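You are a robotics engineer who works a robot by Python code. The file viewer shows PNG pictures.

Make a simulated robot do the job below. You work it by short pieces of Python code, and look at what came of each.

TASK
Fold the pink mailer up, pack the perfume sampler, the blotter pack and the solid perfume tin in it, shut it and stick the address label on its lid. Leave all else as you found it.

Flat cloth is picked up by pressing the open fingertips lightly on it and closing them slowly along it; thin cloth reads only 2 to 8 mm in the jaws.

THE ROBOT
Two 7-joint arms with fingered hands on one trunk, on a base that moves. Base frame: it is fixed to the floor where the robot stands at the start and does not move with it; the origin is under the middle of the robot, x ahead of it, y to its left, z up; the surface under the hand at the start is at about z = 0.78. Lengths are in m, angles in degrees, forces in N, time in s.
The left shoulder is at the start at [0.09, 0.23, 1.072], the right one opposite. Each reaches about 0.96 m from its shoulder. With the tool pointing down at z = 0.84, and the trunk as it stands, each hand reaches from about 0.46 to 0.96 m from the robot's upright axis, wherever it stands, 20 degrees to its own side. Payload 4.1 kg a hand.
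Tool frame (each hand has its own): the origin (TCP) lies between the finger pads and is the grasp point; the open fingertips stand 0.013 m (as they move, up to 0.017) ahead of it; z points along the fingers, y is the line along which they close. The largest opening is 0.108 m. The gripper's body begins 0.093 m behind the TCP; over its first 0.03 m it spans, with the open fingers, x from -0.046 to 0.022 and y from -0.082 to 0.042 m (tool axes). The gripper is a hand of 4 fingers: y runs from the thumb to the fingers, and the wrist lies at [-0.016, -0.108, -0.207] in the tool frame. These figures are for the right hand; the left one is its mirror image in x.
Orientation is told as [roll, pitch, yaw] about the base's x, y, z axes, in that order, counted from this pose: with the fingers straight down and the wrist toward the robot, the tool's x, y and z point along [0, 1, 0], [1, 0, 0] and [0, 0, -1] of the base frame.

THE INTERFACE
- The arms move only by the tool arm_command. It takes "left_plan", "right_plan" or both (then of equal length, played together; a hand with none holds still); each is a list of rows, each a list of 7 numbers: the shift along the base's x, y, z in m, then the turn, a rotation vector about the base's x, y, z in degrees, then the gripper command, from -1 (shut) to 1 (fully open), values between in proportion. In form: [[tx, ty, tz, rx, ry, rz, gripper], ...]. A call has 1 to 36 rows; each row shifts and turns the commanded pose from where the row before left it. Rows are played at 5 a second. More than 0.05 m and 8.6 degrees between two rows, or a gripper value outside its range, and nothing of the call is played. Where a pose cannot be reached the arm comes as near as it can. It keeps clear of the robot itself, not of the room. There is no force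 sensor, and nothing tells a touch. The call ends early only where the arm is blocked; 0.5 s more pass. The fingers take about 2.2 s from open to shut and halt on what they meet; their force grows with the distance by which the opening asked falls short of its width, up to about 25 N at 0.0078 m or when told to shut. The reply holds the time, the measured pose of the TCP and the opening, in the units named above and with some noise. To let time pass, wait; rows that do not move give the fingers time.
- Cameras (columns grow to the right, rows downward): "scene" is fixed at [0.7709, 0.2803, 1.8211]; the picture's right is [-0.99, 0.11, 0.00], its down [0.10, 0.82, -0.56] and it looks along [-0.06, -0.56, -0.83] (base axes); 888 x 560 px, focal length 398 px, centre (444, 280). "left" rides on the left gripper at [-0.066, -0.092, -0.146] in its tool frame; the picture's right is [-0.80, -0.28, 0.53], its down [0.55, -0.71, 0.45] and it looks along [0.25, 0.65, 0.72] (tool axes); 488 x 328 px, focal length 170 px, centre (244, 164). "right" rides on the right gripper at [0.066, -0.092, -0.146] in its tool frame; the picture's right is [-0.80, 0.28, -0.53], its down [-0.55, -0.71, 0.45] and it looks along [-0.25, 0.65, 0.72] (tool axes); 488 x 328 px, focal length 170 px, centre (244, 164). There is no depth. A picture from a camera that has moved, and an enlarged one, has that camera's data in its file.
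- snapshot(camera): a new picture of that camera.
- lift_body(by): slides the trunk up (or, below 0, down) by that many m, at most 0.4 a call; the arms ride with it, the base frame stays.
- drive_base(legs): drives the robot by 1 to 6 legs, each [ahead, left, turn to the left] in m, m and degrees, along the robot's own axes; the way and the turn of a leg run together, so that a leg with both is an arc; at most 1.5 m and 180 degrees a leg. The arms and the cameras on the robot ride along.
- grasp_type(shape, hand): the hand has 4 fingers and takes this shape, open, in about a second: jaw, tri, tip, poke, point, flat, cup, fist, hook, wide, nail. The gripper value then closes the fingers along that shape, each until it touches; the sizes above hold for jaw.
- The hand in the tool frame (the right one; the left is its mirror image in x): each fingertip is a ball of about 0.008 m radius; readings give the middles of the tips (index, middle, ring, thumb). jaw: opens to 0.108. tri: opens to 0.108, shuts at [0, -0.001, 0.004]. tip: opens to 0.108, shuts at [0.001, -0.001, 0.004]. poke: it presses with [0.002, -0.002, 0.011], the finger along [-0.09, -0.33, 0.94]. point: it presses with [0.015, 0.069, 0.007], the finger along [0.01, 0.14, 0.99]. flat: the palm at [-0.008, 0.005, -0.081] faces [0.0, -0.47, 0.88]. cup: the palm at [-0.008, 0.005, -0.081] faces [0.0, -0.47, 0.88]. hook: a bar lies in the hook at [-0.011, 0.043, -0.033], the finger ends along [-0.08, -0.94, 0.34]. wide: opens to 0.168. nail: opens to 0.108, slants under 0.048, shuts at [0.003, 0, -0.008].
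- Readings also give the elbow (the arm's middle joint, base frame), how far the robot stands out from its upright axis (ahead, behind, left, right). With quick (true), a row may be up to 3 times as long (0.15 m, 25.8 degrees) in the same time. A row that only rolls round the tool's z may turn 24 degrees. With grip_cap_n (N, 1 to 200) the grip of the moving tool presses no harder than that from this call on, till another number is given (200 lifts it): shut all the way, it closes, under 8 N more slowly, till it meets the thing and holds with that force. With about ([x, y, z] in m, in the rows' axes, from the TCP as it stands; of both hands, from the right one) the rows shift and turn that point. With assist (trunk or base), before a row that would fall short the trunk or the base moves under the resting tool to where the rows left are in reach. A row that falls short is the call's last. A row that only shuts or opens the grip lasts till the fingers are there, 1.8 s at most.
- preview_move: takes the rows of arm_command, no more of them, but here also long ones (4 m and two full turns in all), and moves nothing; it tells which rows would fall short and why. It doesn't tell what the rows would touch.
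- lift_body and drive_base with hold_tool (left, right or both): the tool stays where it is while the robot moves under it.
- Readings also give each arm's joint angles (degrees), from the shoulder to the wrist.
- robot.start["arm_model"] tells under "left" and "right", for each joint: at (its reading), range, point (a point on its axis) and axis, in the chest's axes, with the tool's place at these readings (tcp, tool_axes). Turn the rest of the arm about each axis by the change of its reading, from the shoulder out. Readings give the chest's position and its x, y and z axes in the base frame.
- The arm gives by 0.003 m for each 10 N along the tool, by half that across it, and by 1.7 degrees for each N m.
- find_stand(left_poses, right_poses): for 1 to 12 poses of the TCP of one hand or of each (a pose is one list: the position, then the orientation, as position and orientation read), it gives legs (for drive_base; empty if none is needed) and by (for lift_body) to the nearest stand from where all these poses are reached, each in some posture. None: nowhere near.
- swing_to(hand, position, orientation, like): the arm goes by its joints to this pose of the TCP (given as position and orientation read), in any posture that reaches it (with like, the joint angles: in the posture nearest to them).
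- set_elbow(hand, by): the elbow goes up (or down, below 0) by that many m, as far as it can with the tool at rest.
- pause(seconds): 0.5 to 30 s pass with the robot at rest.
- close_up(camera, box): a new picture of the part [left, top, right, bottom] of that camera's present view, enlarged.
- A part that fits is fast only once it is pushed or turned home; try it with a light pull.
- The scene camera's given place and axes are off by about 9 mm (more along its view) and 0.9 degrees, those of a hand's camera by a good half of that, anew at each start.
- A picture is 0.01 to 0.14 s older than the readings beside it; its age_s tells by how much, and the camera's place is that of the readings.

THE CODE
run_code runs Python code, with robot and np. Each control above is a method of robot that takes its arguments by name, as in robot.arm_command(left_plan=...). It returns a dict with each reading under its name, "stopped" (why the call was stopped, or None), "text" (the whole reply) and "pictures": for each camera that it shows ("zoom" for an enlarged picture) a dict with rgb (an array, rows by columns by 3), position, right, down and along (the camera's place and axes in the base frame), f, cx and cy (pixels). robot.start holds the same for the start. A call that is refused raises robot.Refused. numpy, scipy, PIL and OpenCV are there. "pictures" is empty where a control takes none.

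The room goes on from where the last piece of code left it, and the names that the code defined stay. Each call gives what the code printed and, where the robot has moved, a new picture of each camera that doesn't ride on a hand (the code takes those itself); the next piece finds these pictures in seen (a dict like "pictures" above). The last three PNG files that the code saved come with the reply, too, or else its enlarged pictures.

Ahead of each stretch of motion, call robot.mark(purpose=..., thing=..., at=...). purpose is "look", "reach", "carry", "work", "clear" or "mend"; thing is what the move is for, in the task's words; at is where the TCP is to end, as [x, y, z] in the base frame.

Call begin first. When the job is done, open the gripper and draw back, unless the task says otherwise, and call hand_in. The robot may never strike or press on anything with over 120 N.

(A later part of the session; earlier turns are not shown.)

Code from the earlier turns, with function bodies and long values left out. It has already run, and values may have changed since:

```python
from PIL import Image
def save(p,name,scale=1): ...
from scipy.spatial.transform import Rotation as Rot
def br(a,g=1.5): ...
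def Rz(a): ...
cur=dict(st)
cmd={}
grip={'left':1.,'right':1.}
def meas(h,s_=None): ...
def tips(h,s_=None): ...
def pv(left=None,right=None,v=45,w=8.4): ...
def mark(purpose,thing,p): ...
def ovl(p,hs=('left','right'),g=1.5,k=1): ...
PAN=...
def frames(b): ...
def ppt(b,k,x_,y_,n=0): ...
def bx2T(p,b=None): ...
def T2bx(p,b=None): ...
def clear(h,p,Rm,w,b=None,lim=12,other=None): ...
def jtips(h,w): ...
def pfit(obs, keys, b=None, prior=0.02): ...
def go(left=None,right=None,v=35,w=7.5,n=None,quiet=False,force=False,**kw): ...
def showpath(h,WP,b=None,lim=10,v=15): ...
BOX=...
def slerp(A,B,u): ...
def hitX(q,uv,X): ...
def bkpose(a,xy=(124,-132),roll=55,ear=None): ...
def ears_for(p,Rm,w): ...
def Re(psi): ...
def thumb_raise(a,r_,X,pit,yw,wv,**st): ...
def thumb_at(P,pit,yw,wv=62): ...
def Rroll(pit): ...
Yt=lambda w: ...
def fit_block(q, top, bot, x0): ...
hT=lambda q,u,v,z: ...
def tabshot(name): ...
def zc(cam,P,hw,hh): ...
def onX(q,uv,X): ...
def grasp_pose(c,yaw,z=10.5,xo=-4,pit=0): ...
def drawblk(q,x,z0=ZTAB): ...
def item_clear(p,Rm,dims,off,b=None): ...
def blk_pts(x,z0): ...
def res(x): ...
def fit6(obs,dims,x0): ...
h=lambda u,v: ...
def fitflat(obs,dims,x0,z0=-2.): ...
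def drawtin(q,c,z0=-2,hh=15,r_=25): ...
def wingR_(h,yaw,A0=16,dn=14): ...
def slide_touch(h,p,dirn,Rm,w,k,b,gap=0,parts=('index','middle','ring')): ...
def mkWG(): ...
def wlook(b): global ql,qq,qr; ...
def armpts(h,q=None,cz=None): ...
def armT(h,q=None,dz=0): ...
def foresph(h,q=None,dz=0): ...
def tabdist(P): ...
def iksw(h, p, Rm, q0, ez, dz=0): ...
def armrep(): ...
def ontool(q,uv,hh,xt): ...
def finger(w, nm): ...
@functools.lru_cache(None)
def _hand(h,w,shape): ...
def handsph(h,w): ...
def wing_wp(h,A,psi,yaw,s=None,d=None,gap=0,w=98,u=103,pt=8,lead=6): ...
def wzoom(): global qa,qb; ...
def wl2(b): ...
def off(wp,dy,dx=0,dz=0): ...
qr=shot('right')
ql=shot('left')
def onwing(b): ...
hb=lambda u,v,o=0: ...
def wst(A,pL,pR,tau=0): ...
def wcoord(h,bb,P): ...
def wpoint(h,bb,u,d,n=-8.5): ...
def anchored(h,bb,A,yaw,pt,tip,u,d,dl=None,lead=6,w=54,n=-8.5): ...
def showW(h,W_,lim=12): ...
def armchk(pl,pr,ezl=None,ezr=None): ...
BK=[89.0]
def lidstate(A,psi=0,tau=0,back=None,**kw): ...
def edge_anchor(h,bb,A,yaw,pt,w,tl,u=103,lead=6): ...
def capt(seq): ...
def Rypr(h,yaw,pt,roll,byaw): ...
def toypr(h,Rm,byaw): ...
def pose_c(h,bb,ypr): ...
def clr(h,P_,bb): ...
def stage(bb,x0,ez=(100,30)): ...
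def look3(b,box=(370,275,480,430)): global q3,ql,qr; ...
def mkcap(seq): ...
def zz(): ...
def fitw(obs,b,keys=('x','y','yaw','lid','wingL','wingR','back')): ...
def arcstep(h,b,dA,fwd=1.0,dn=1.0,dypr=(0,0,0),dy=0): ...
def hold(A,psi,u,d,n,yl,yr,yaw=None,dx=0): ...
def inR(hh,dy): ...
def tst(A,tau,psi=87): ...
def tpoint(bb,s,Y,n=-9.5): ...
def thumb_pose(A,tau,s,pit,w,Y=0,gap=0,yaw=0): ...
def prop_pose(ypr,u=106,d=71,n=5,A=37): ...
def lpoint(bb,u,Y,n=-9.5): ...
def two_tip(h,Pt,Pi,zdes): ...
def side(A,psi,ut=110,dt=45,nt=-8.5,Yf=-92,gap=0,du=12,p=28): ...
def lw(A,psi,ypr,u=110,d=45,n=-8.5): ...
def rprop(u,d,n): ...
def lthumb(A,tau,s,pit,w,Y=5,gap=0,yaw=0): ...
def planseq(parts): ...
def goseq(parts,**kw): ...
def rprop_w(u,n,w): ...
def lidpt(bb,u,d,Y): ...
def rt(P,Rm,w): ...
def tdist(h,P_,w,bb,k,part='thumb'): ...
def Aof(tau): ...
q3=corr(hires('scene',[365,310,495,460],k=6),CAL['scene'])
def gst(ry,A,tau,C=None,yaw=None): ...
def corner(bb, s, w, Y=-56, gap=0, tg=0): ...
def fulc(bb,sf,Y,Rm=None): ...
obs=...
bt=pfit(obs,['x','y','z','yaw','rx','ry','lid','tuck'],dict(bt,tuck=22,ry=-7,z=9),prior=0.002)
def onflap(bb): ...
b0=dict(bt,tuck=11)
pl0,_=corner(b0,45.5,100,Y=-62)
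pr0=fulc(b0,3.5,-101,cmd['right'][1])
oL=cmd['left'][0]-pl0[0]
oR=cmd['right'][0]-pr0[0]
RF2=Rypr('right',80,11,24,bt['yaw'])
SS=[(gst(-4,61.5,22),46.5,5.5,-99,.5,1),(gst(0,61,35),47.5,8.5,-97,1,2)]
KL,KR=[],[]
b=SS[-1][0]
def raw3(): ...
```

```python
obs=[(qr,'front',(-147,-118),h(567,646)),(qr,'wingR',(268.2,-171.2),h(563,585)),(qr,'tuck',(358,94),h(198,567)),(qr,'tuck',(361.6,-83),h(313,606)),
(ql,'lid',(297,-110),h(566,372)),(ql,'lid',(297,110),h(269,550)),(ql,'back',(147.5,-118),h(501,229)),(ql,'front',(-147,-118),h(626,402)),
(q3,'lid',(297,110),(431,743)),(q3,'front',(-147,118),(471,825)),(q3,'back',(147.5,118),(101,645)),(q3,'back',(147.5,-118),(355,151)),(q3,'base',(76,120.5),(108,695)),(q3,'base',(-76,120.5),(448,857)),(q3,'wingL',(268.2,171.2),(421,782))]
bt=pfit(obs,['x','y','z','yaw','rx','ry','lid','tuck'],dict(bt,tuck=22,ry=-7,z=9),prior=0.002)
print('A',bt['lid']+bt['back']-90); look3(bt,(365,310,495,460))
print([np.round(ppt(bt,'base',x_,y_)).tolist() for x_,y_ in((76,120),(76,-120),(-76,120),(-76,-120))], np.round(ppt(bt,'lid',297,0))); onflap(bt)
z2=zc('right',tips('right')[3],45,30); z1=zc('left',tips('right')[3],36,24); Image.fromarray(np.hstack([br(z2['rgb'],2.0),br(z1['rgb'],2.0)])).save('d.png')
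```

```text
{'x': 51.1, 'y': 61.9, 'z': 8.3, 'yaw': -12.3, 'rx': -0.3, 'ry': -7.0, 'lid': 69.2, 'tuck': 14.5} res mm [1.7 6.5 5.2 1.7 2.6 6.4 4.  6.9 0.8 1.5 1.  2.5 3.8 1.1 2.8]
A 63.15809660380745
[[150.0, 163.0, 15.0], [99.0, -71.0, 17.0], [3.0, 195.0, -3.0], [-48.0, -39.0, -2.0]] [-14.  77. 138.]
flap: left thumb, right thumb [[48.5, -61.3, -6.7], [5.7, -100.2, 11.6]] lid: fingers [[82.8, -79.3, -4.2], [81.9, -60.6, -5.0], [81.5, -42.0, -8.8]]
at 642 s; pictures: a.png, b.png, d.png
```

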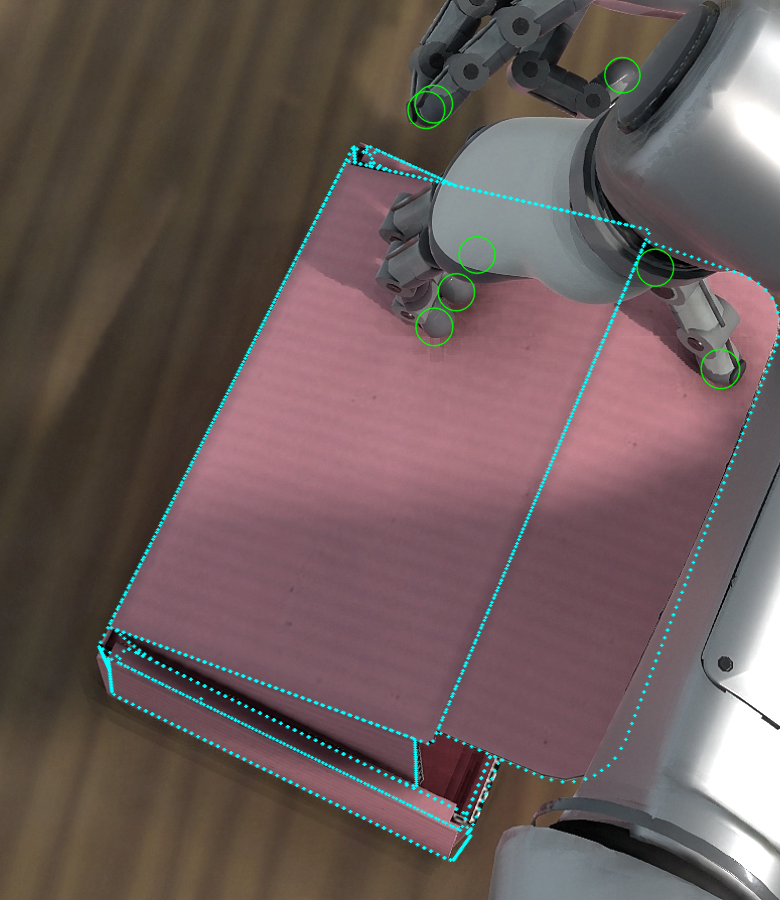

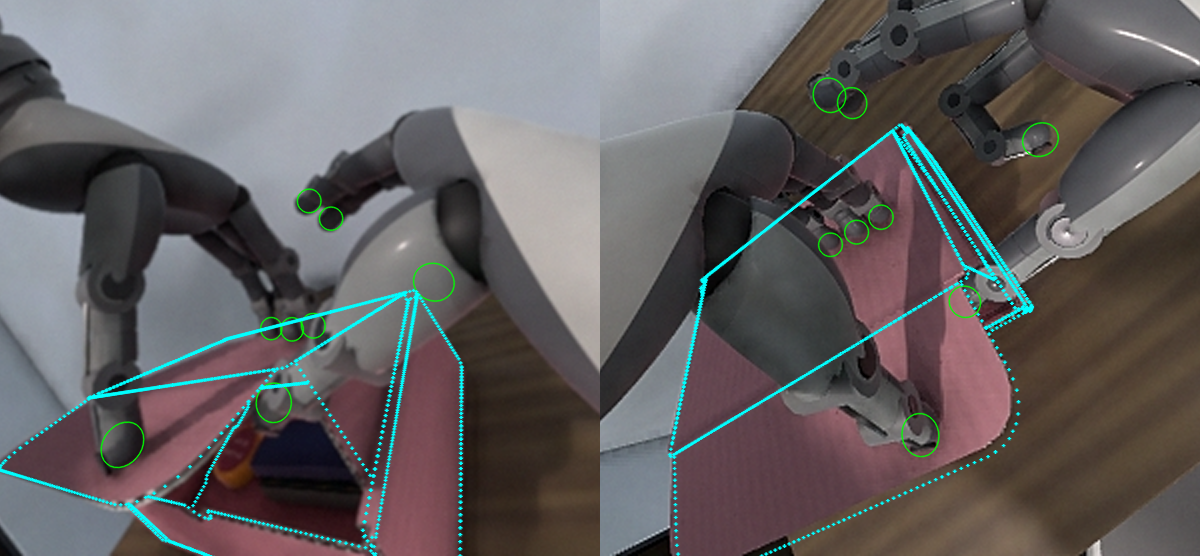

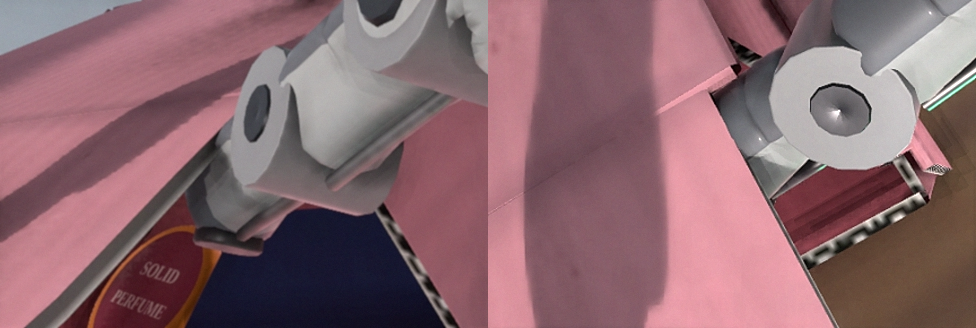

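```python
C0=ppt(bt,'lid',297,0)
b0=dict(bt,tuck=16); pl0,_=corner(b0,48.5,100,Y=-61); pr0=fulc(b0,5.7,-100,cmd['right'][1])
oL=cmd['left'][0]-pl0[0]; oR=cmd['right'][0]-pr0[0]; print(np.round(oL,1),np.round(oR,1),np.degrees(Rot.from_matrix(cmd['left'][1]@pl0[1].T).as_rotvec()).round(1))
RF2=Rypr('right',80,12,24,bt['yaw'])
SS=[(gst(-3,61.5,28),49,7.5,-99,.5,0.5),(gst(0,60,42),50,11,-98,1,1)]
KL,KR=[],[]
for bb,s_,sf,Y,f_,ex in SS:
    pl,u=corner(bb,s_,100,Y=-61); pr=fulc(bb,sf,Y,slerp(cmd['right'][1],RF2,f_))
    pl=(pl[0]+oL,pl[1],pl[2]); pr=(pr[0]+oR+[0,0,ex],pr[1],pr[2]); KL.append(pl); KR.append(pr)
    print(np.round(pl[0]),'u',round(u),np.round(pr[0]),clear('left',pl[0],pl[1],100,bb,10,other=(pr[0],pr[1],100)),'|',clear('right',pr[0],pr[1],100,bb,10))
print(np.round(cmd['left'][0]),np.round(cmd['right'][0]),armchk(KL[-1],KR[-1]))
mark('work','pink mailer tuck flap',KL[-1][0])
go(left=KL,right=KR,v=2.5,w=2)
b=SS[-1][0]; look3(b,(365,310,495,460)); armrep(); print(np.round(1000*np.array(cur['right_fingertips'])).tolist(),np.round(1000*np.array(cur['left_fingertips'])).tolist()); onflap(b)
```

```text
[ 0.5 -1.6 -9.5] [ 1.   1.9 -2.7] [ 0.6  1.3 -0.2]
[-21.   8. 130.] u 85 [  6. -32. 161.] index/lid -8, thumb/tuck -8, index/OTHER index 20 | thumb/lid 1, thumb/tuck -1, thumb/wingR 6
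[-23.   8. 125.] u 84 [  5. -30. 160.] index/lid -8, thumb/tuck -8, index/OTHER index 20 | thumb/lid 3, thumb/tuck -2, thumb/wingR 6
[-20.   8. 132.] [  6. -34. 158.] qR [3, 28, -39, 119, -38, -16, 124] qL [82, 42, -88, 131, 52, -80, 99] table 275 36 each other 226
left t=643.0 pos [-20.4   7.1 132.9] err [ 2.1 -1.2  8. ] [ 0.   0.1 -0.7] w 0.0986 q [80, 42, -86, 132, 53, -82, 97]
right t=643.0 pos [  4.7 -30.9 158.2] err [ 0.2 -0.5 -1.9] [-0.6 -0.9  0.5] w 0.099 q [4, 30, -40, 119, -44, -15, 129]
elbows [-80. 380. 395.] [-401. -412.   54.] table 283 32 each other 232
[[9.0, 58.0, 4.0], [-9.0, 57.0, 4.0], [-27.0, -8.0, -60.0], [-7.0, -57.0, 2.0]] [[-9.0, 57.0, 4.0], [10.0, 57.0, 4.0], [28.0, 58.0, -0.0], [8.0, -59.0, 2.0]]
flap: left thumb, right thumb [[49.3, -61.4, -8.6], [10.8, -98.0, 14.5]] lid: fingers [[81.7, -79.4, -8.9], [81.4, -60.4, -8.5], [81.5, -42.2, -13.5]]
at 643 s; pictures: scene, a.png, b.png
```

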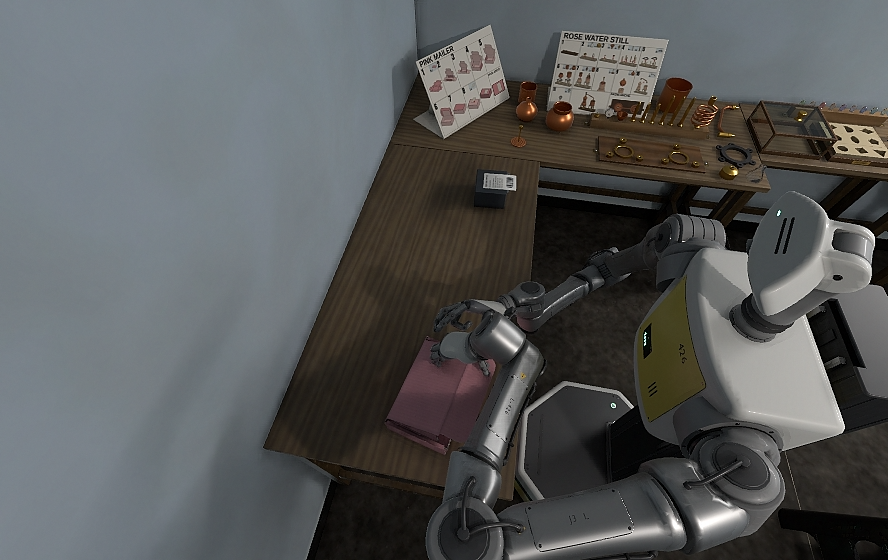

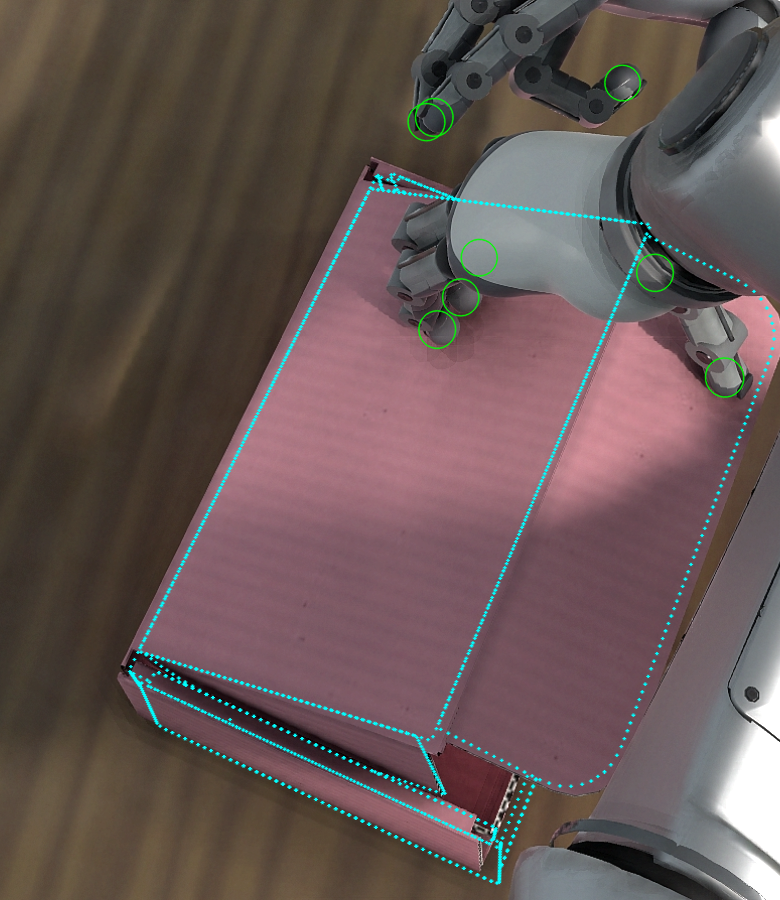

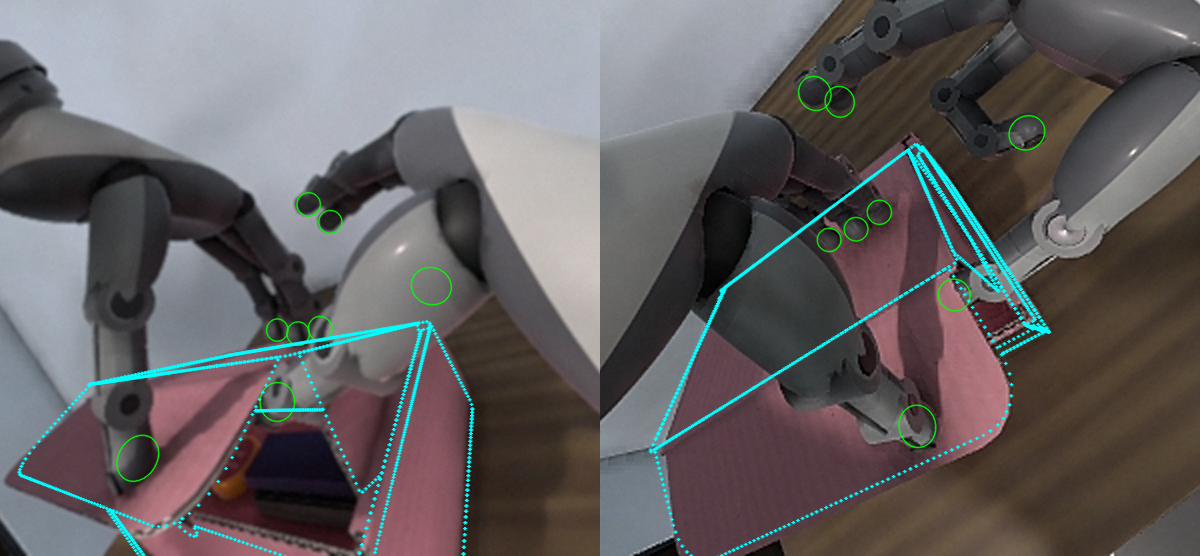

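```python
z2=zc('right',tips('right')[3],45,30); z1=zc('left',tips('right')[3],36,24); Image.fromarray(np.hstack([br(z2['rgb'],2.0),br(z1['rgb'],2.0)])).save('d.png')
Image.fromarray(br(q3['rgb'],1.8)).save('a.png'); A_=ovl(qr,k=2,hs=())['rgb'][200:656,150:750]; B_=ovl(ql,k=2,hs=())['rgb'][200:656,200:800]; Image.fromarray(np.hstack([A_,B_])).save('b.png')
```

```text
at 643 s; pictures: d.png, a.png, b.png
```

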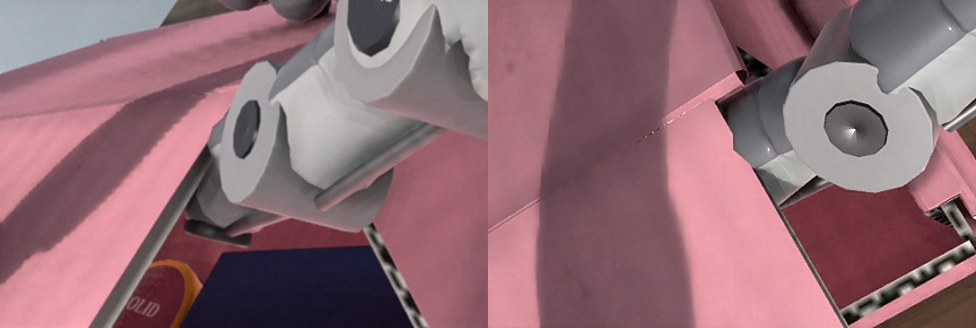

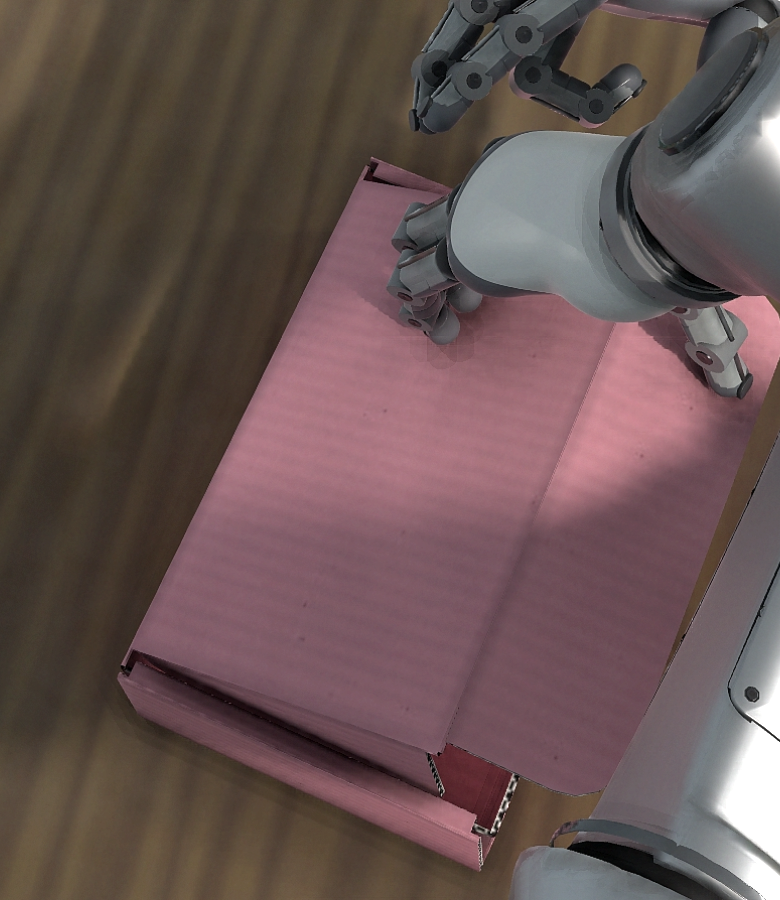

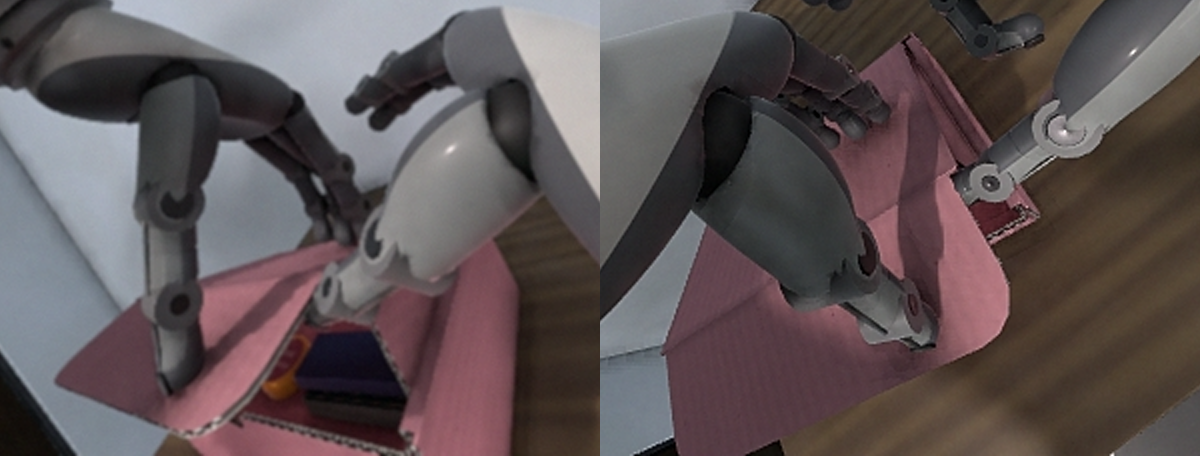

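```python
bb=dict(SS[-1][0]); bb['x']+=2; bb['y']+=1
BOX.update(x=bb['x'],y=bb['y'],yaw=bb['yaw'],front=bb['front']); B0=dict(BOX); BK[0]=bb['back']; Rb=Rz(BOX['yaw']); print({k:round(v,1) for k,v in BOX.items() if k in('x','y','yaw','z','rx','ry')})
bq=tst(59.5,20,88); pl,u=corner(bq,50,100,Y=-61,tg=3); pl=(pl[0]+[0,0,-3.5],pl[1],pl[2]); print(np.round(pl[0]),u)
pR=cmd['right'][0]; RB=Rypr('right',90,36,0,BOX['yaw'])
def backstop(gap,Y=-62,z=56):
    F_=frames(bq)['back']; P=F_[0]@np.array([76+z,Y,-9.5-gap])+F_[1]; return rt(P,RB,100)
BS=backstop(14); print(np.round(T2bx(BS[0])),clear('right',BS[0],BS[1],100,bq,30,other=(pl[0],pl[1],100)),'|',clear('right',*backstop(0)[:2],100,bq,30))
Rc=cmd['right'][1]
RP=[(pR+Rb@np.array([0,-1,-4.]),None,None),(pR+Rb@np.array([-3,-30,-4.]),None,None),(pR+Rb@np.array([25,-62,-6.]),slerp(Rc,RB,0.2),None),(bx2T(np.array([135,-135,105.])),slerp(Rc,RB,0.75),None),BS]
print(np.round(T2bx(pR))); showpath('right',RP,bq,lim=14,v=14)
for ez in (60,130): print(armchk(pl,BS,ezr=ez))
pv(right=RP,v=25)
```

```text
{'x': np.float64(33.2), 'y': np.float64(68.1), 'yaw': -12.3, 'z': 0, 'rx': 0, 'ry': 0}
[-19.  11. 144.] 87.03642372909773
[162. -60.  58.] thumb/back 15, thumb/lid 15, thumb/wingR 25, thumb/earBR 29 | thumb/back 1, thumb/lid 1, thumb/wingR 15, thumb/earBR 21, thumb/sideR 24, thumb/stripR 23, thumb/innerR 23
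[  -7. -102.  160.]
0 [  1. -40. 156.] thumb/lid 13, thumb/tuck 12, thumb/wingR 6, index/OTHER index 25
1 [ -3. -53. 156.] thumb/wingR 10, index/OTHER index 35
15 [141. -85.  99.] thumb/back 11, thumb/lid 14, thumb/wingR 14, thumb/earBR 13, thumb/sideR 10, thumb/stripR 11
16 [147. -75.  93.] thumb/back 3, thumb/lid 4, thumb/wingR 4, thumb/earBR 5, thumb/sideR 6, thumb/stripR 8, thumb/innerR 8
17 [154. -65.  86.] thumb/back -1, thumb/lid -1, thumb/wingR 2, thumb/earBR 7, thumb/sideR 11, thumb/stripR 10, thumb/innerR 10
18 [160. -55.  79.] thumb/back 1, thumb/lid 1, thumb/wingR 8, thumb/earBR 11
19 [166. -45.  72.] thumb/back 6, thumb/lid 7, thumb/wingR 13
20 [172. -35.  65.] thumb/back 10, thumb/lid 10
qR [24, 12, -24, 99, 22, -52, 67] qL [80, 41, -78, 125, 70, -84, 88] table 316 34 each other 170
qR [33, 32, -49, 98, 16, -38, 101] qL [80, 41, -78, 125, 70, -84, 88] table 316 76 each other 214
12 rows: every row is in reach
right fingertips at the last pose, as now bent (base frame): [[0.918, -0.199, 0.848], [0.911, -0.208, 0.832], [0.824, -0.23, 0.856], [0.812, -0.151, 0.836]]
at 643 s; pictures: scene
```

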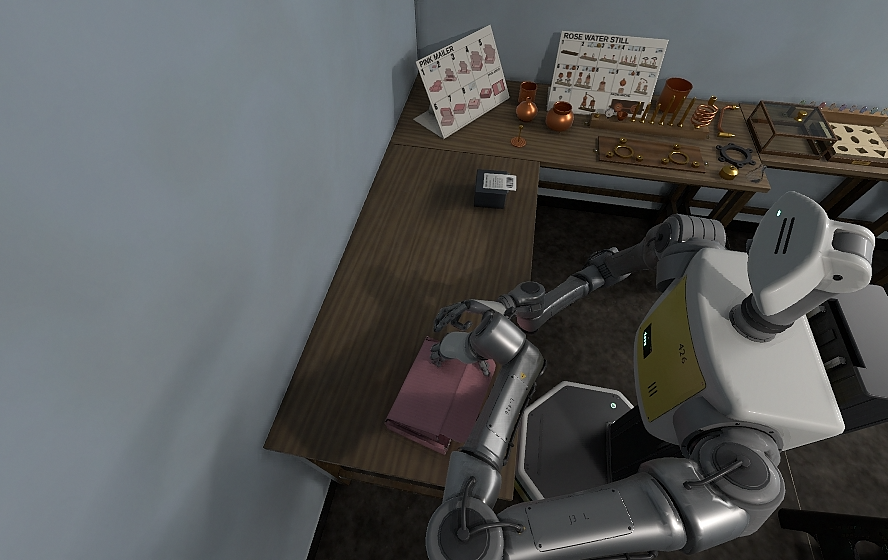

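```python
import inspect
print(PAN)
look3(tst(62,33),(365,310,495,460))
print(cmd,grip); print(meas('left'),meas('right'))
```

```text
{'base': (None, None, None, [(-76, 120.5), (76, 120.5), (76, -120.5), (-76, -120.5)]), 'front': ('base', (-76, 0), (0, 1, 0), [(-76, 118), (-147, 118), (-147, 11), (-139.3, 7.8), (-136, 0), (-139.3, -7.8), (-147, -11), (-147, -118), (-76, -118)]), 'back': ('base', (76, 0), (0, -1, 0), [(76, 118), (147.5, 118), (147.5, -118), (76, -118)]), 'lid': ('back', (147.5, 0), (0, -1, 0), [(147.5, 110), (297, 110), (297, -110), (147.5, -110)]), 'tuck': ('lid', (297, 0), (0, -1, 0), [(297, 105), (340, 105), (348, 103.3), (355, 98.5), (360, 91), (361.6, 83), (361.6, -83), (360, -91), (355, -98.5), (348, -103.3), (340, -105), (297, -105)]), 'wingL': ('lid', (0, 110), (1, 0, 0), [(150.5, 110), (152, 119), (157, 130), (166, 140), (179, 150.5), (195, 161), (213, 171.2), (268.2, 171.2), (290, 110)]), 'earFL': ('front', (0, 118), (1, 0, 0), [(-79.5, 118), (-79.5, 185.5), (-83.5, 189.5), (-129.2, 189.5), (-142, 164.5), (-145.3, 118)]), 'earBL': ('back', (0, 118), (1, 0, 0), [(79.5, 118), (79.5, 185.5), (83.5, 189.5), (129.2, 189.5), (142, 164.5), (145.3, 118)]), 'sideL': ('base', (0, 120.5), (1, 0, 0), [(-76, 120.5), (-78, 124), (-78, 192), (78, 192), (78, 124), (76, 120.5)]), 'stripL': ('sideL', (0, 192), (1, 0, 0), [(-73.8, 192), (-73.6, 198.3), (73.6, 198.3), (73.8, 192)]), 'innerL': ('stripL', (0, 198.3), (1, 0, 0), [(-73.6, 198.3), (-70.4, 267.3), (-55, 267.3), (-53, 270.3), (-27.5, 270.3), (-25.5, 267.3), (25.5, 267.3), (27.5, 270.3), (53, 270.3), (55, 267.3), (70.4, 267.3), (73.6, 198.3)]), 'wingR': ('lid', (0, -110), (-1, 0, 0), [(150.5, -110), (152, -119), (157, -130), (166, -140), (179, -150.5), (195, -161), (213, -171.2), (268.2, -171.2), (290, -110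)]), 'earFR': ('front', (0, -118), (-1, 0, 0), [(-79.5, -118), (-79.5, -185.5), (-83.5, -189.5), (-129.2, -189.5), (-142, -164.5), (-145.3, -118)]), 'earBR': ('back', (0, -118), (-1, 0, 0), [(79.5, -118), (79.5, -185.5), (83.5, -189.5), (129.2, -189.5), (142, -164.5), (145.3, -118)]), 'sideR': ('base', (0, -120.5), (-1, 0, 0), [(-76, -120.5), (-78, -124), (-78, -192), (78, -192), (78, -124), (76, -120.5)]), 'stripR': ('sideR', (0, -192), (-1, 0, 0), [(-73.8, -192), (-73.6, -198.3), (73.6, -198.3), (73.8, -192)]), 'innerR': ('stripR', (0, -198.3), (-1, 0, 0), [(-73.6, -198.3), (-70.4, -267.3), (-55, -267.3), (-53, -270.3), (-27.5, -270.3), (-25.5, -267.3), (25.5, -267.3), (27.5, -270.3), (53, -270.3), (55, -267.3), (70.4, -267.3), (73.6, -198.3)])}
{'left': (array([-22.53214364,   8.30031428, 124.94485115]), array([[ 2.13300239e-01,  9.58177828e-01, -1.90783274e-01],
       [ 9.76986698e-01, -2.09193800e-01,  4.16526838e-02],
       [-5.61771028e-17, -1.95277248e-01, -9.80748080e-01]])), 'right': (array([  4.51281765, -30.48088522, 160.13922869]), array([[-0.30415284,  0.87723579,  0.37141408],
       [ 0.3301541 , -0.26865211,  0.90488912],
       [ 0.8935823 ,  0.39784847, -0.20791169]]))} {'left': np.float64(0.8518518518518519), 'right': np.float64(0.8518518518518519)}
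(array([-20.43679793,   7.1069422 , 132.9       ]), array([[ 0.22456889,  0.9552333 , -0.19260882],
       [ 0.97445822, -0.22013841,  0.04438769],
       [ 0.        , -0.19765734, -0.98027117]])) (array([  4.74913203, -30.94669011, 158.2       ]), array([[-0.32169049,  0.87303926,  0.36649376],
       [ 0.33609042, -0.2565774 ,  0.90620708],
       [ 0.88518837,  0.41469324, -0.21088162]]))
at 643 s; pictures: a.png, b.png
```

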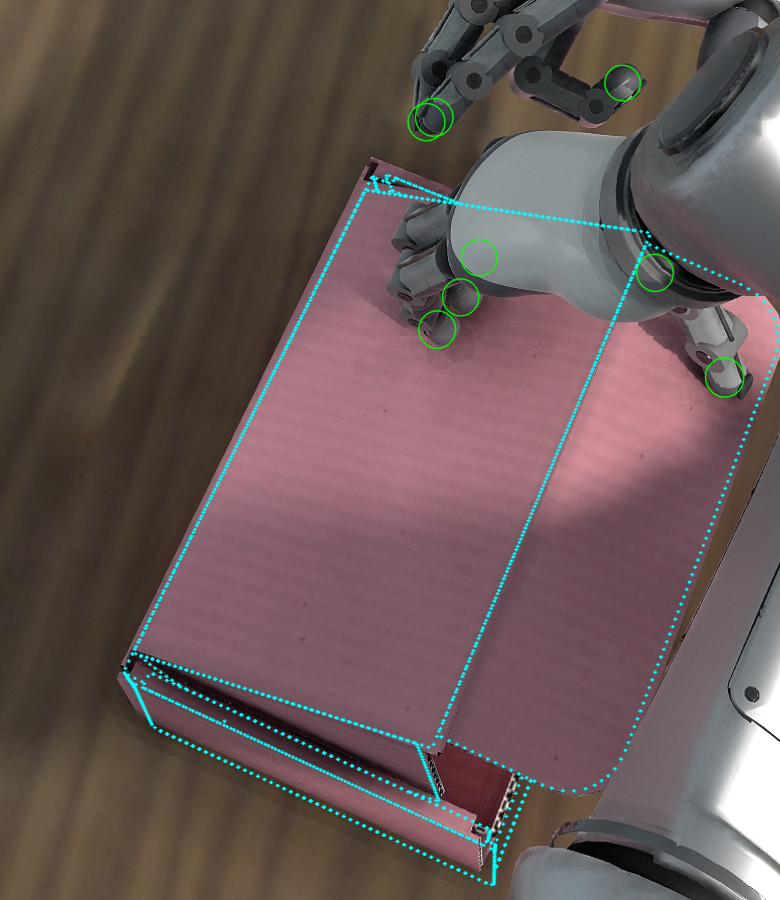

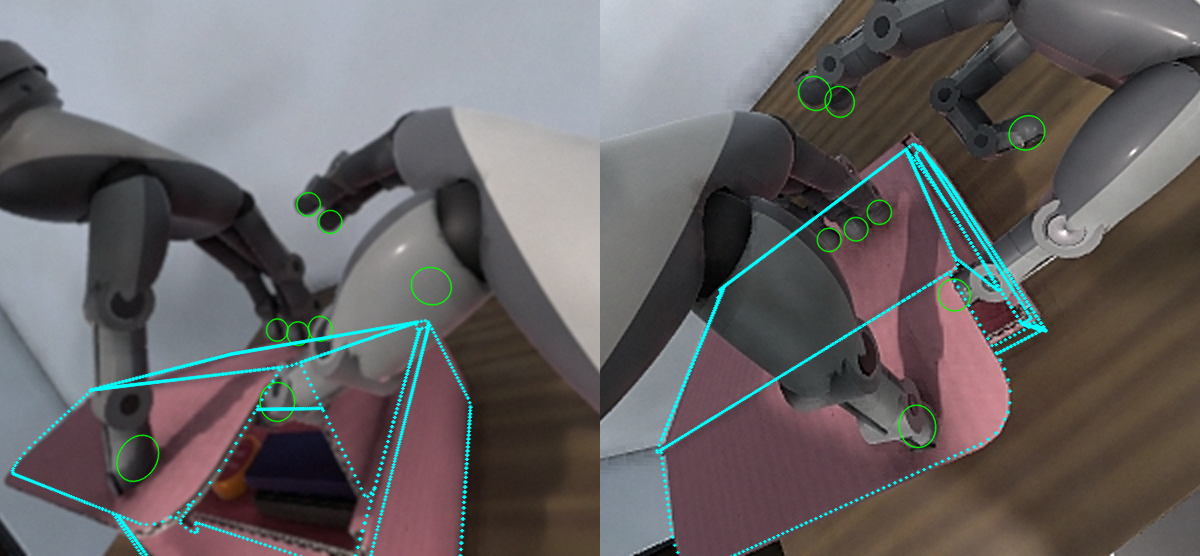

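```python
print([np.round(T2bx(w_[0])).tolist() for w_ in RP], np.round(T2bx(cmd['right'][0])))
print([np.round(T2bx(w_[0]+ (w_[1] if w_[1] is not None else cmd['right'][1])@jtips('right',100)[3])).tolist() for w_ in RP])
RP2=RP[:3]+[(bx2T((140,-150,110)),RP[3][1],None),(bx2T((172,-112,72)),slerp(RP[3][1],RB,0.7),None),BS]
showpath('right',RP2,bq,lim=12,v=15)
print(armchk(pl,BS,ezr=110))
armrep()
```

```text
[[-7.0, -103.0, 156.0], [-10.0, -132.0, 156.0], [18.0, -164.0, 154.0], [135.0, -135.0, 105.0], [162.0, -60.0, 58.0]] [  -7. -102.  160.]
[[-56.0, -98.0, 127.0], [-59.0, -127.0, 127.0], [-33.0, -161.0, 129.0], [79.0, -136.0, 92.0], [105.0, -62.0, 52.0]]
0 [  1. -42. 156.] thumb/wingR 6, index/OTHER index 26
1 [ -4. -55. 156.] thumb/wingR 12
qR [30, 28, -43, 99, 18, -41, 93] qL [80, 41, -78, 125, 70, -84, 88] table 316 64 each other 203
elbows [-80. 380. 395.] [-401. -412.   54.] table 283 32 each other 232
at 643 s; pictures: none, as the robot has not moved
```

```python
mark('clear','pink mailer tuck flap',RP2[2][0])
goseq([dict(left=[pl],right=[RP2[0]],n=4),dict(right=[RP2[1],RP2[2]],v=16)])
look3(bq,(365,310,495,460)); onflap(bq); armrep()
```

```text
left t=646.0 pos [-19.3   9.7 145.8] err [-0.1 -0.8  2.1] [-0.2 -0.2 -0.6] w 0.1002 q [84, 42, -81, 126, 70, -81, 90]
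right t=646.0 pos [ 13.9 -95.  155. ] err [-1.8  1.4  0.9] [0.1 0.2 0.1] w 0.0989 q [6, 43, -40, 123, -32, -19, 132]
flap: left thumb, right thumb [[51.1, -60.2, -10.5], [-12.5, -161.5, 13.6]] lid: fingers [[85.9, -77.2, -7.3], [86.3, -59.4, -8.1], [86.4, -40.7, -12.5]]
elbows [-74. 371. 418.] [-394. -490.  104.] table 321 55 each other 280
at 646 s; pictures: scene, a.png, b.png
```

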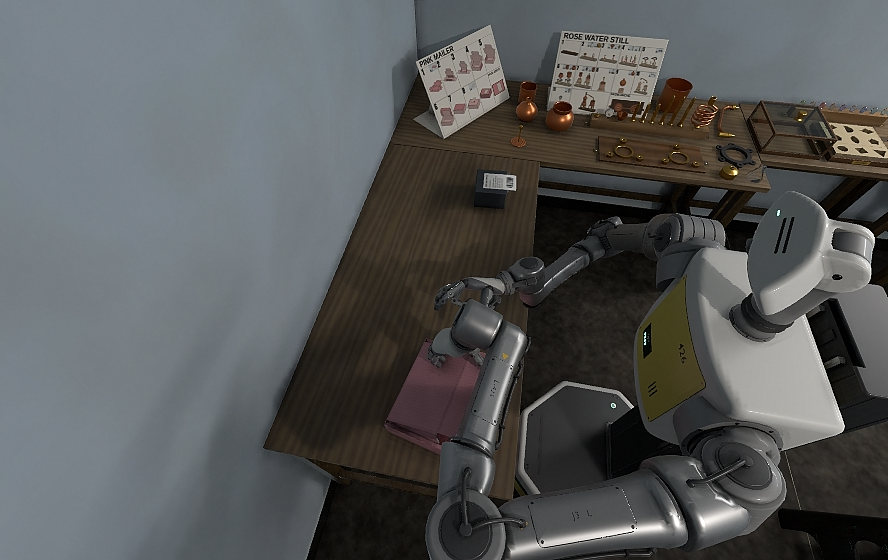

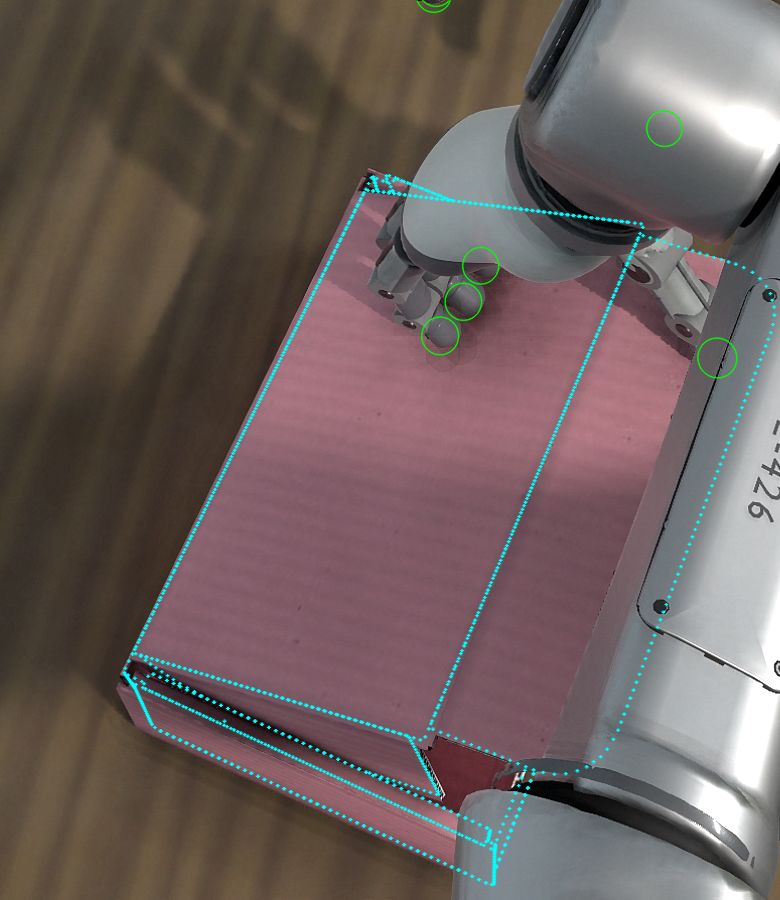

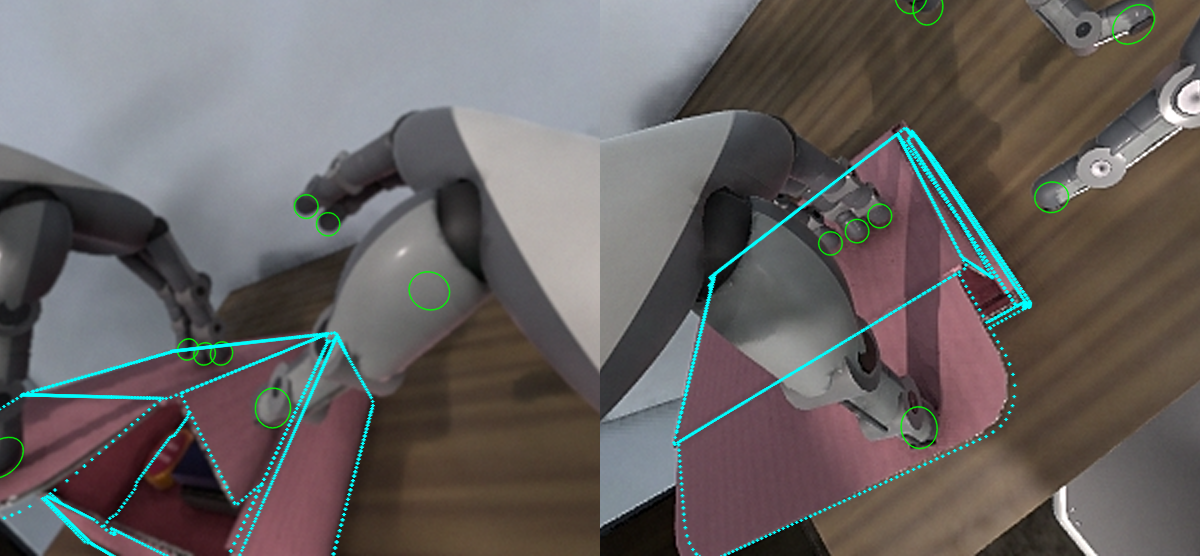

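```python
mark('reach','pink mailer back wall',BS[0])
go(right=RP2[3:],v=28)
look3(bq,(365,310,495,460)); onflap(bq); armrep(); raw3()
```

```text
right t=648.2 pos [177.3 -23.7  58.9] err [-1.3  1.6  0.7] [0.2 0.3 0.3] w 0.0989 q [46, 43, -70, 97, 2, -30, 134]
flap: left thumb, right thumb [[49.3, -59.1, -12.0], [-163.2, -62.2, 64.3]] lid: fingers [[85.2, -75.7, -7.5], [85.5, -58.0, -8.3], [85.7, -39.2, -12.7]]
elbows [-80. 371. 414.] [-171. -443.  209.] table 321 65 each other 220
at 648 s; pictures: scene, a.png, b.png, c.png
```

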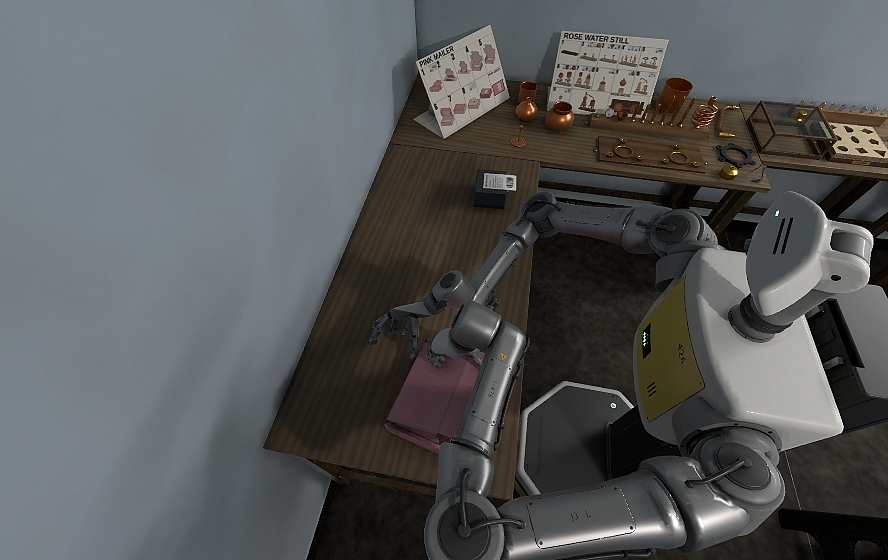

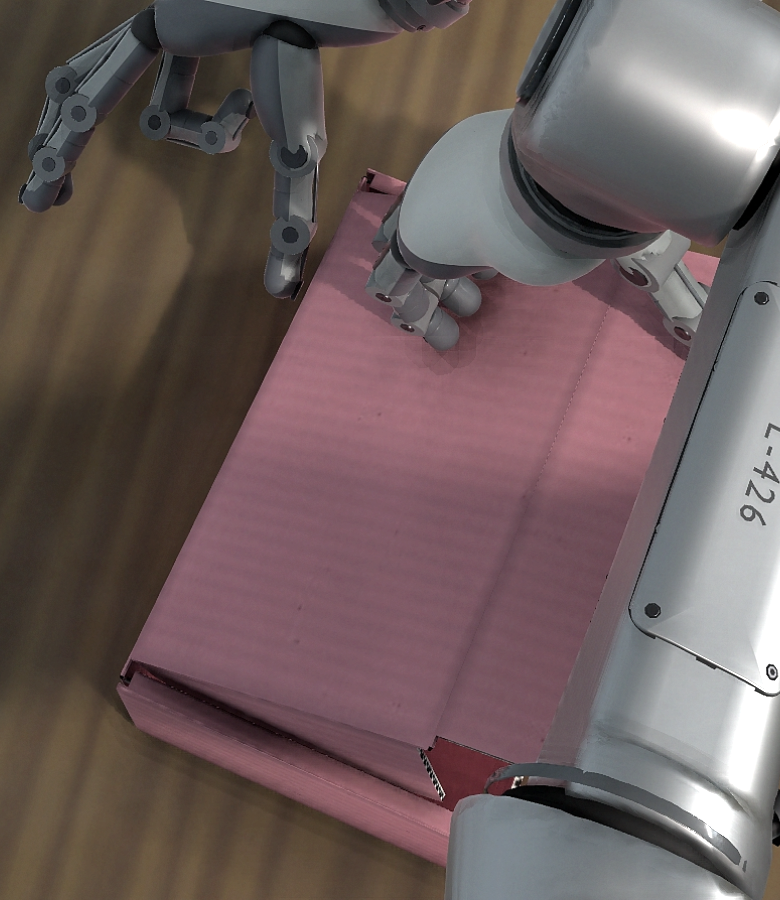

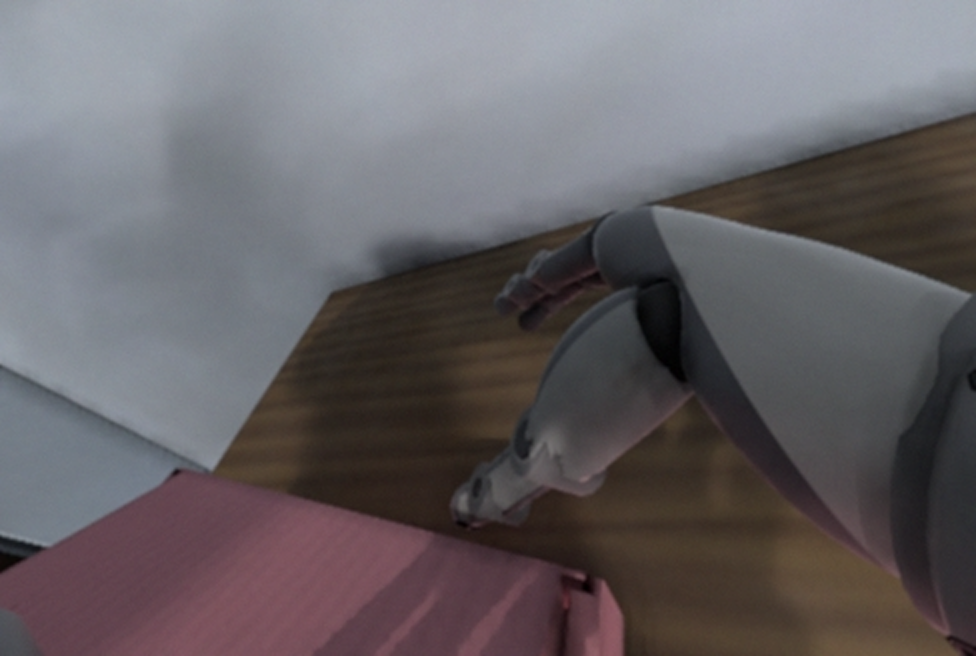

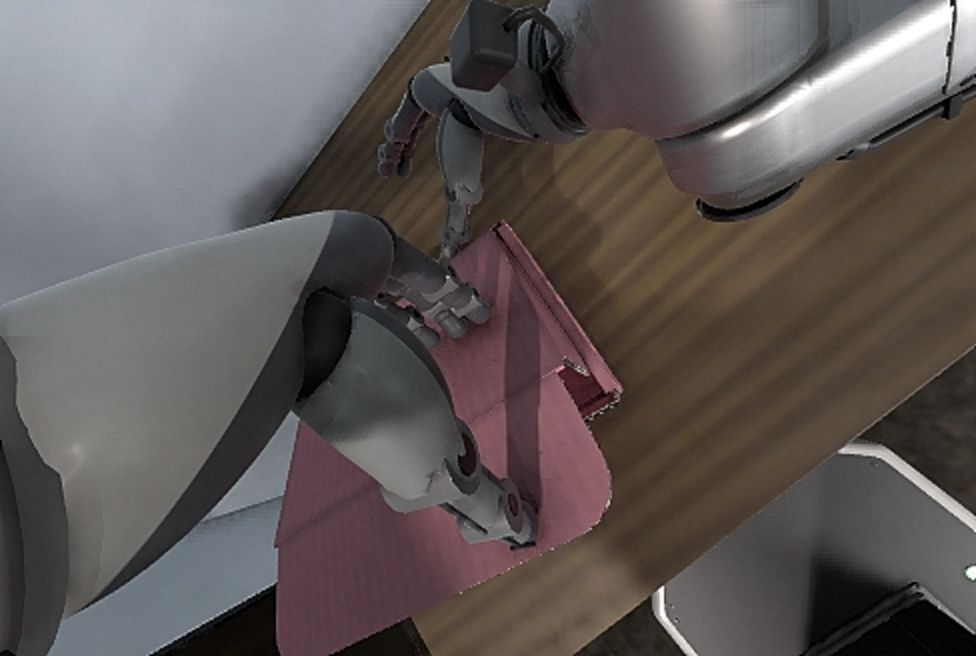

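```python
obs=[(q3,'lid',(297,110),(431,750)),(q3,'lid',(147.5,110),(131,660)),(q3,'base',(76,120.5),(137,727)),(q3,'wingL',(268.2,171.2),(443,799)),(q3,'sideR',(78,-192),(368,170)),(q3,'sideL',(78,192),(118,686)),
 (ql,'lid',(297,-110),h(562,367)),(ql,'lid',(297,110),h(274,545)),(ql,'lid',(147.5,-110),h(495,229)),(ql,'front',(-147,-118),h(620,398)),(ql,'tuck',(355,-98.5),h(606,512)),
 (qr,'back',(147.5,118),h(178,470)),(qr,'back',(147.5,-118),h(585,573))]
b1=pfit(obs,['x','y','yaw','lid','back','tuck','front','wingL'],bq); print('A',b1['lid']+b1['back']-90); onflap(b1)
look3(b1,(365,310,495,460))
F_=frames(b1)['back']; print('right thumb on back',np.round((tips('right')[3]-F_[1])@F_[0]-[76,0,0],1))
```

```text
{'x': 41.3, 'y': 68.8, 'yaw': -11.5, 'lid': 59.7, 'back': 90.3, 'tuck': 7.6, 'front': 87.0, 'wingL': 88.9} res mm [1.6 1.2 2.7 0.1 2.4 1.3 1.8 4.8 3.9 1.5 4.  5.2 3.4]
A 59.962040396374704
flap: left thumb, right thumb [[51.2, -60.1, -2.1], [-172.5, -65.9, 28.6]] lid: fingers [[85.8, -78.1, -7.4], [85.9, -60.5, -8.3], [85.8, -41.7, -12.8]]
right thumb on back [ 53.9 -65.9 -19. ]
at 648 s; pictures: a.png, b.png
```

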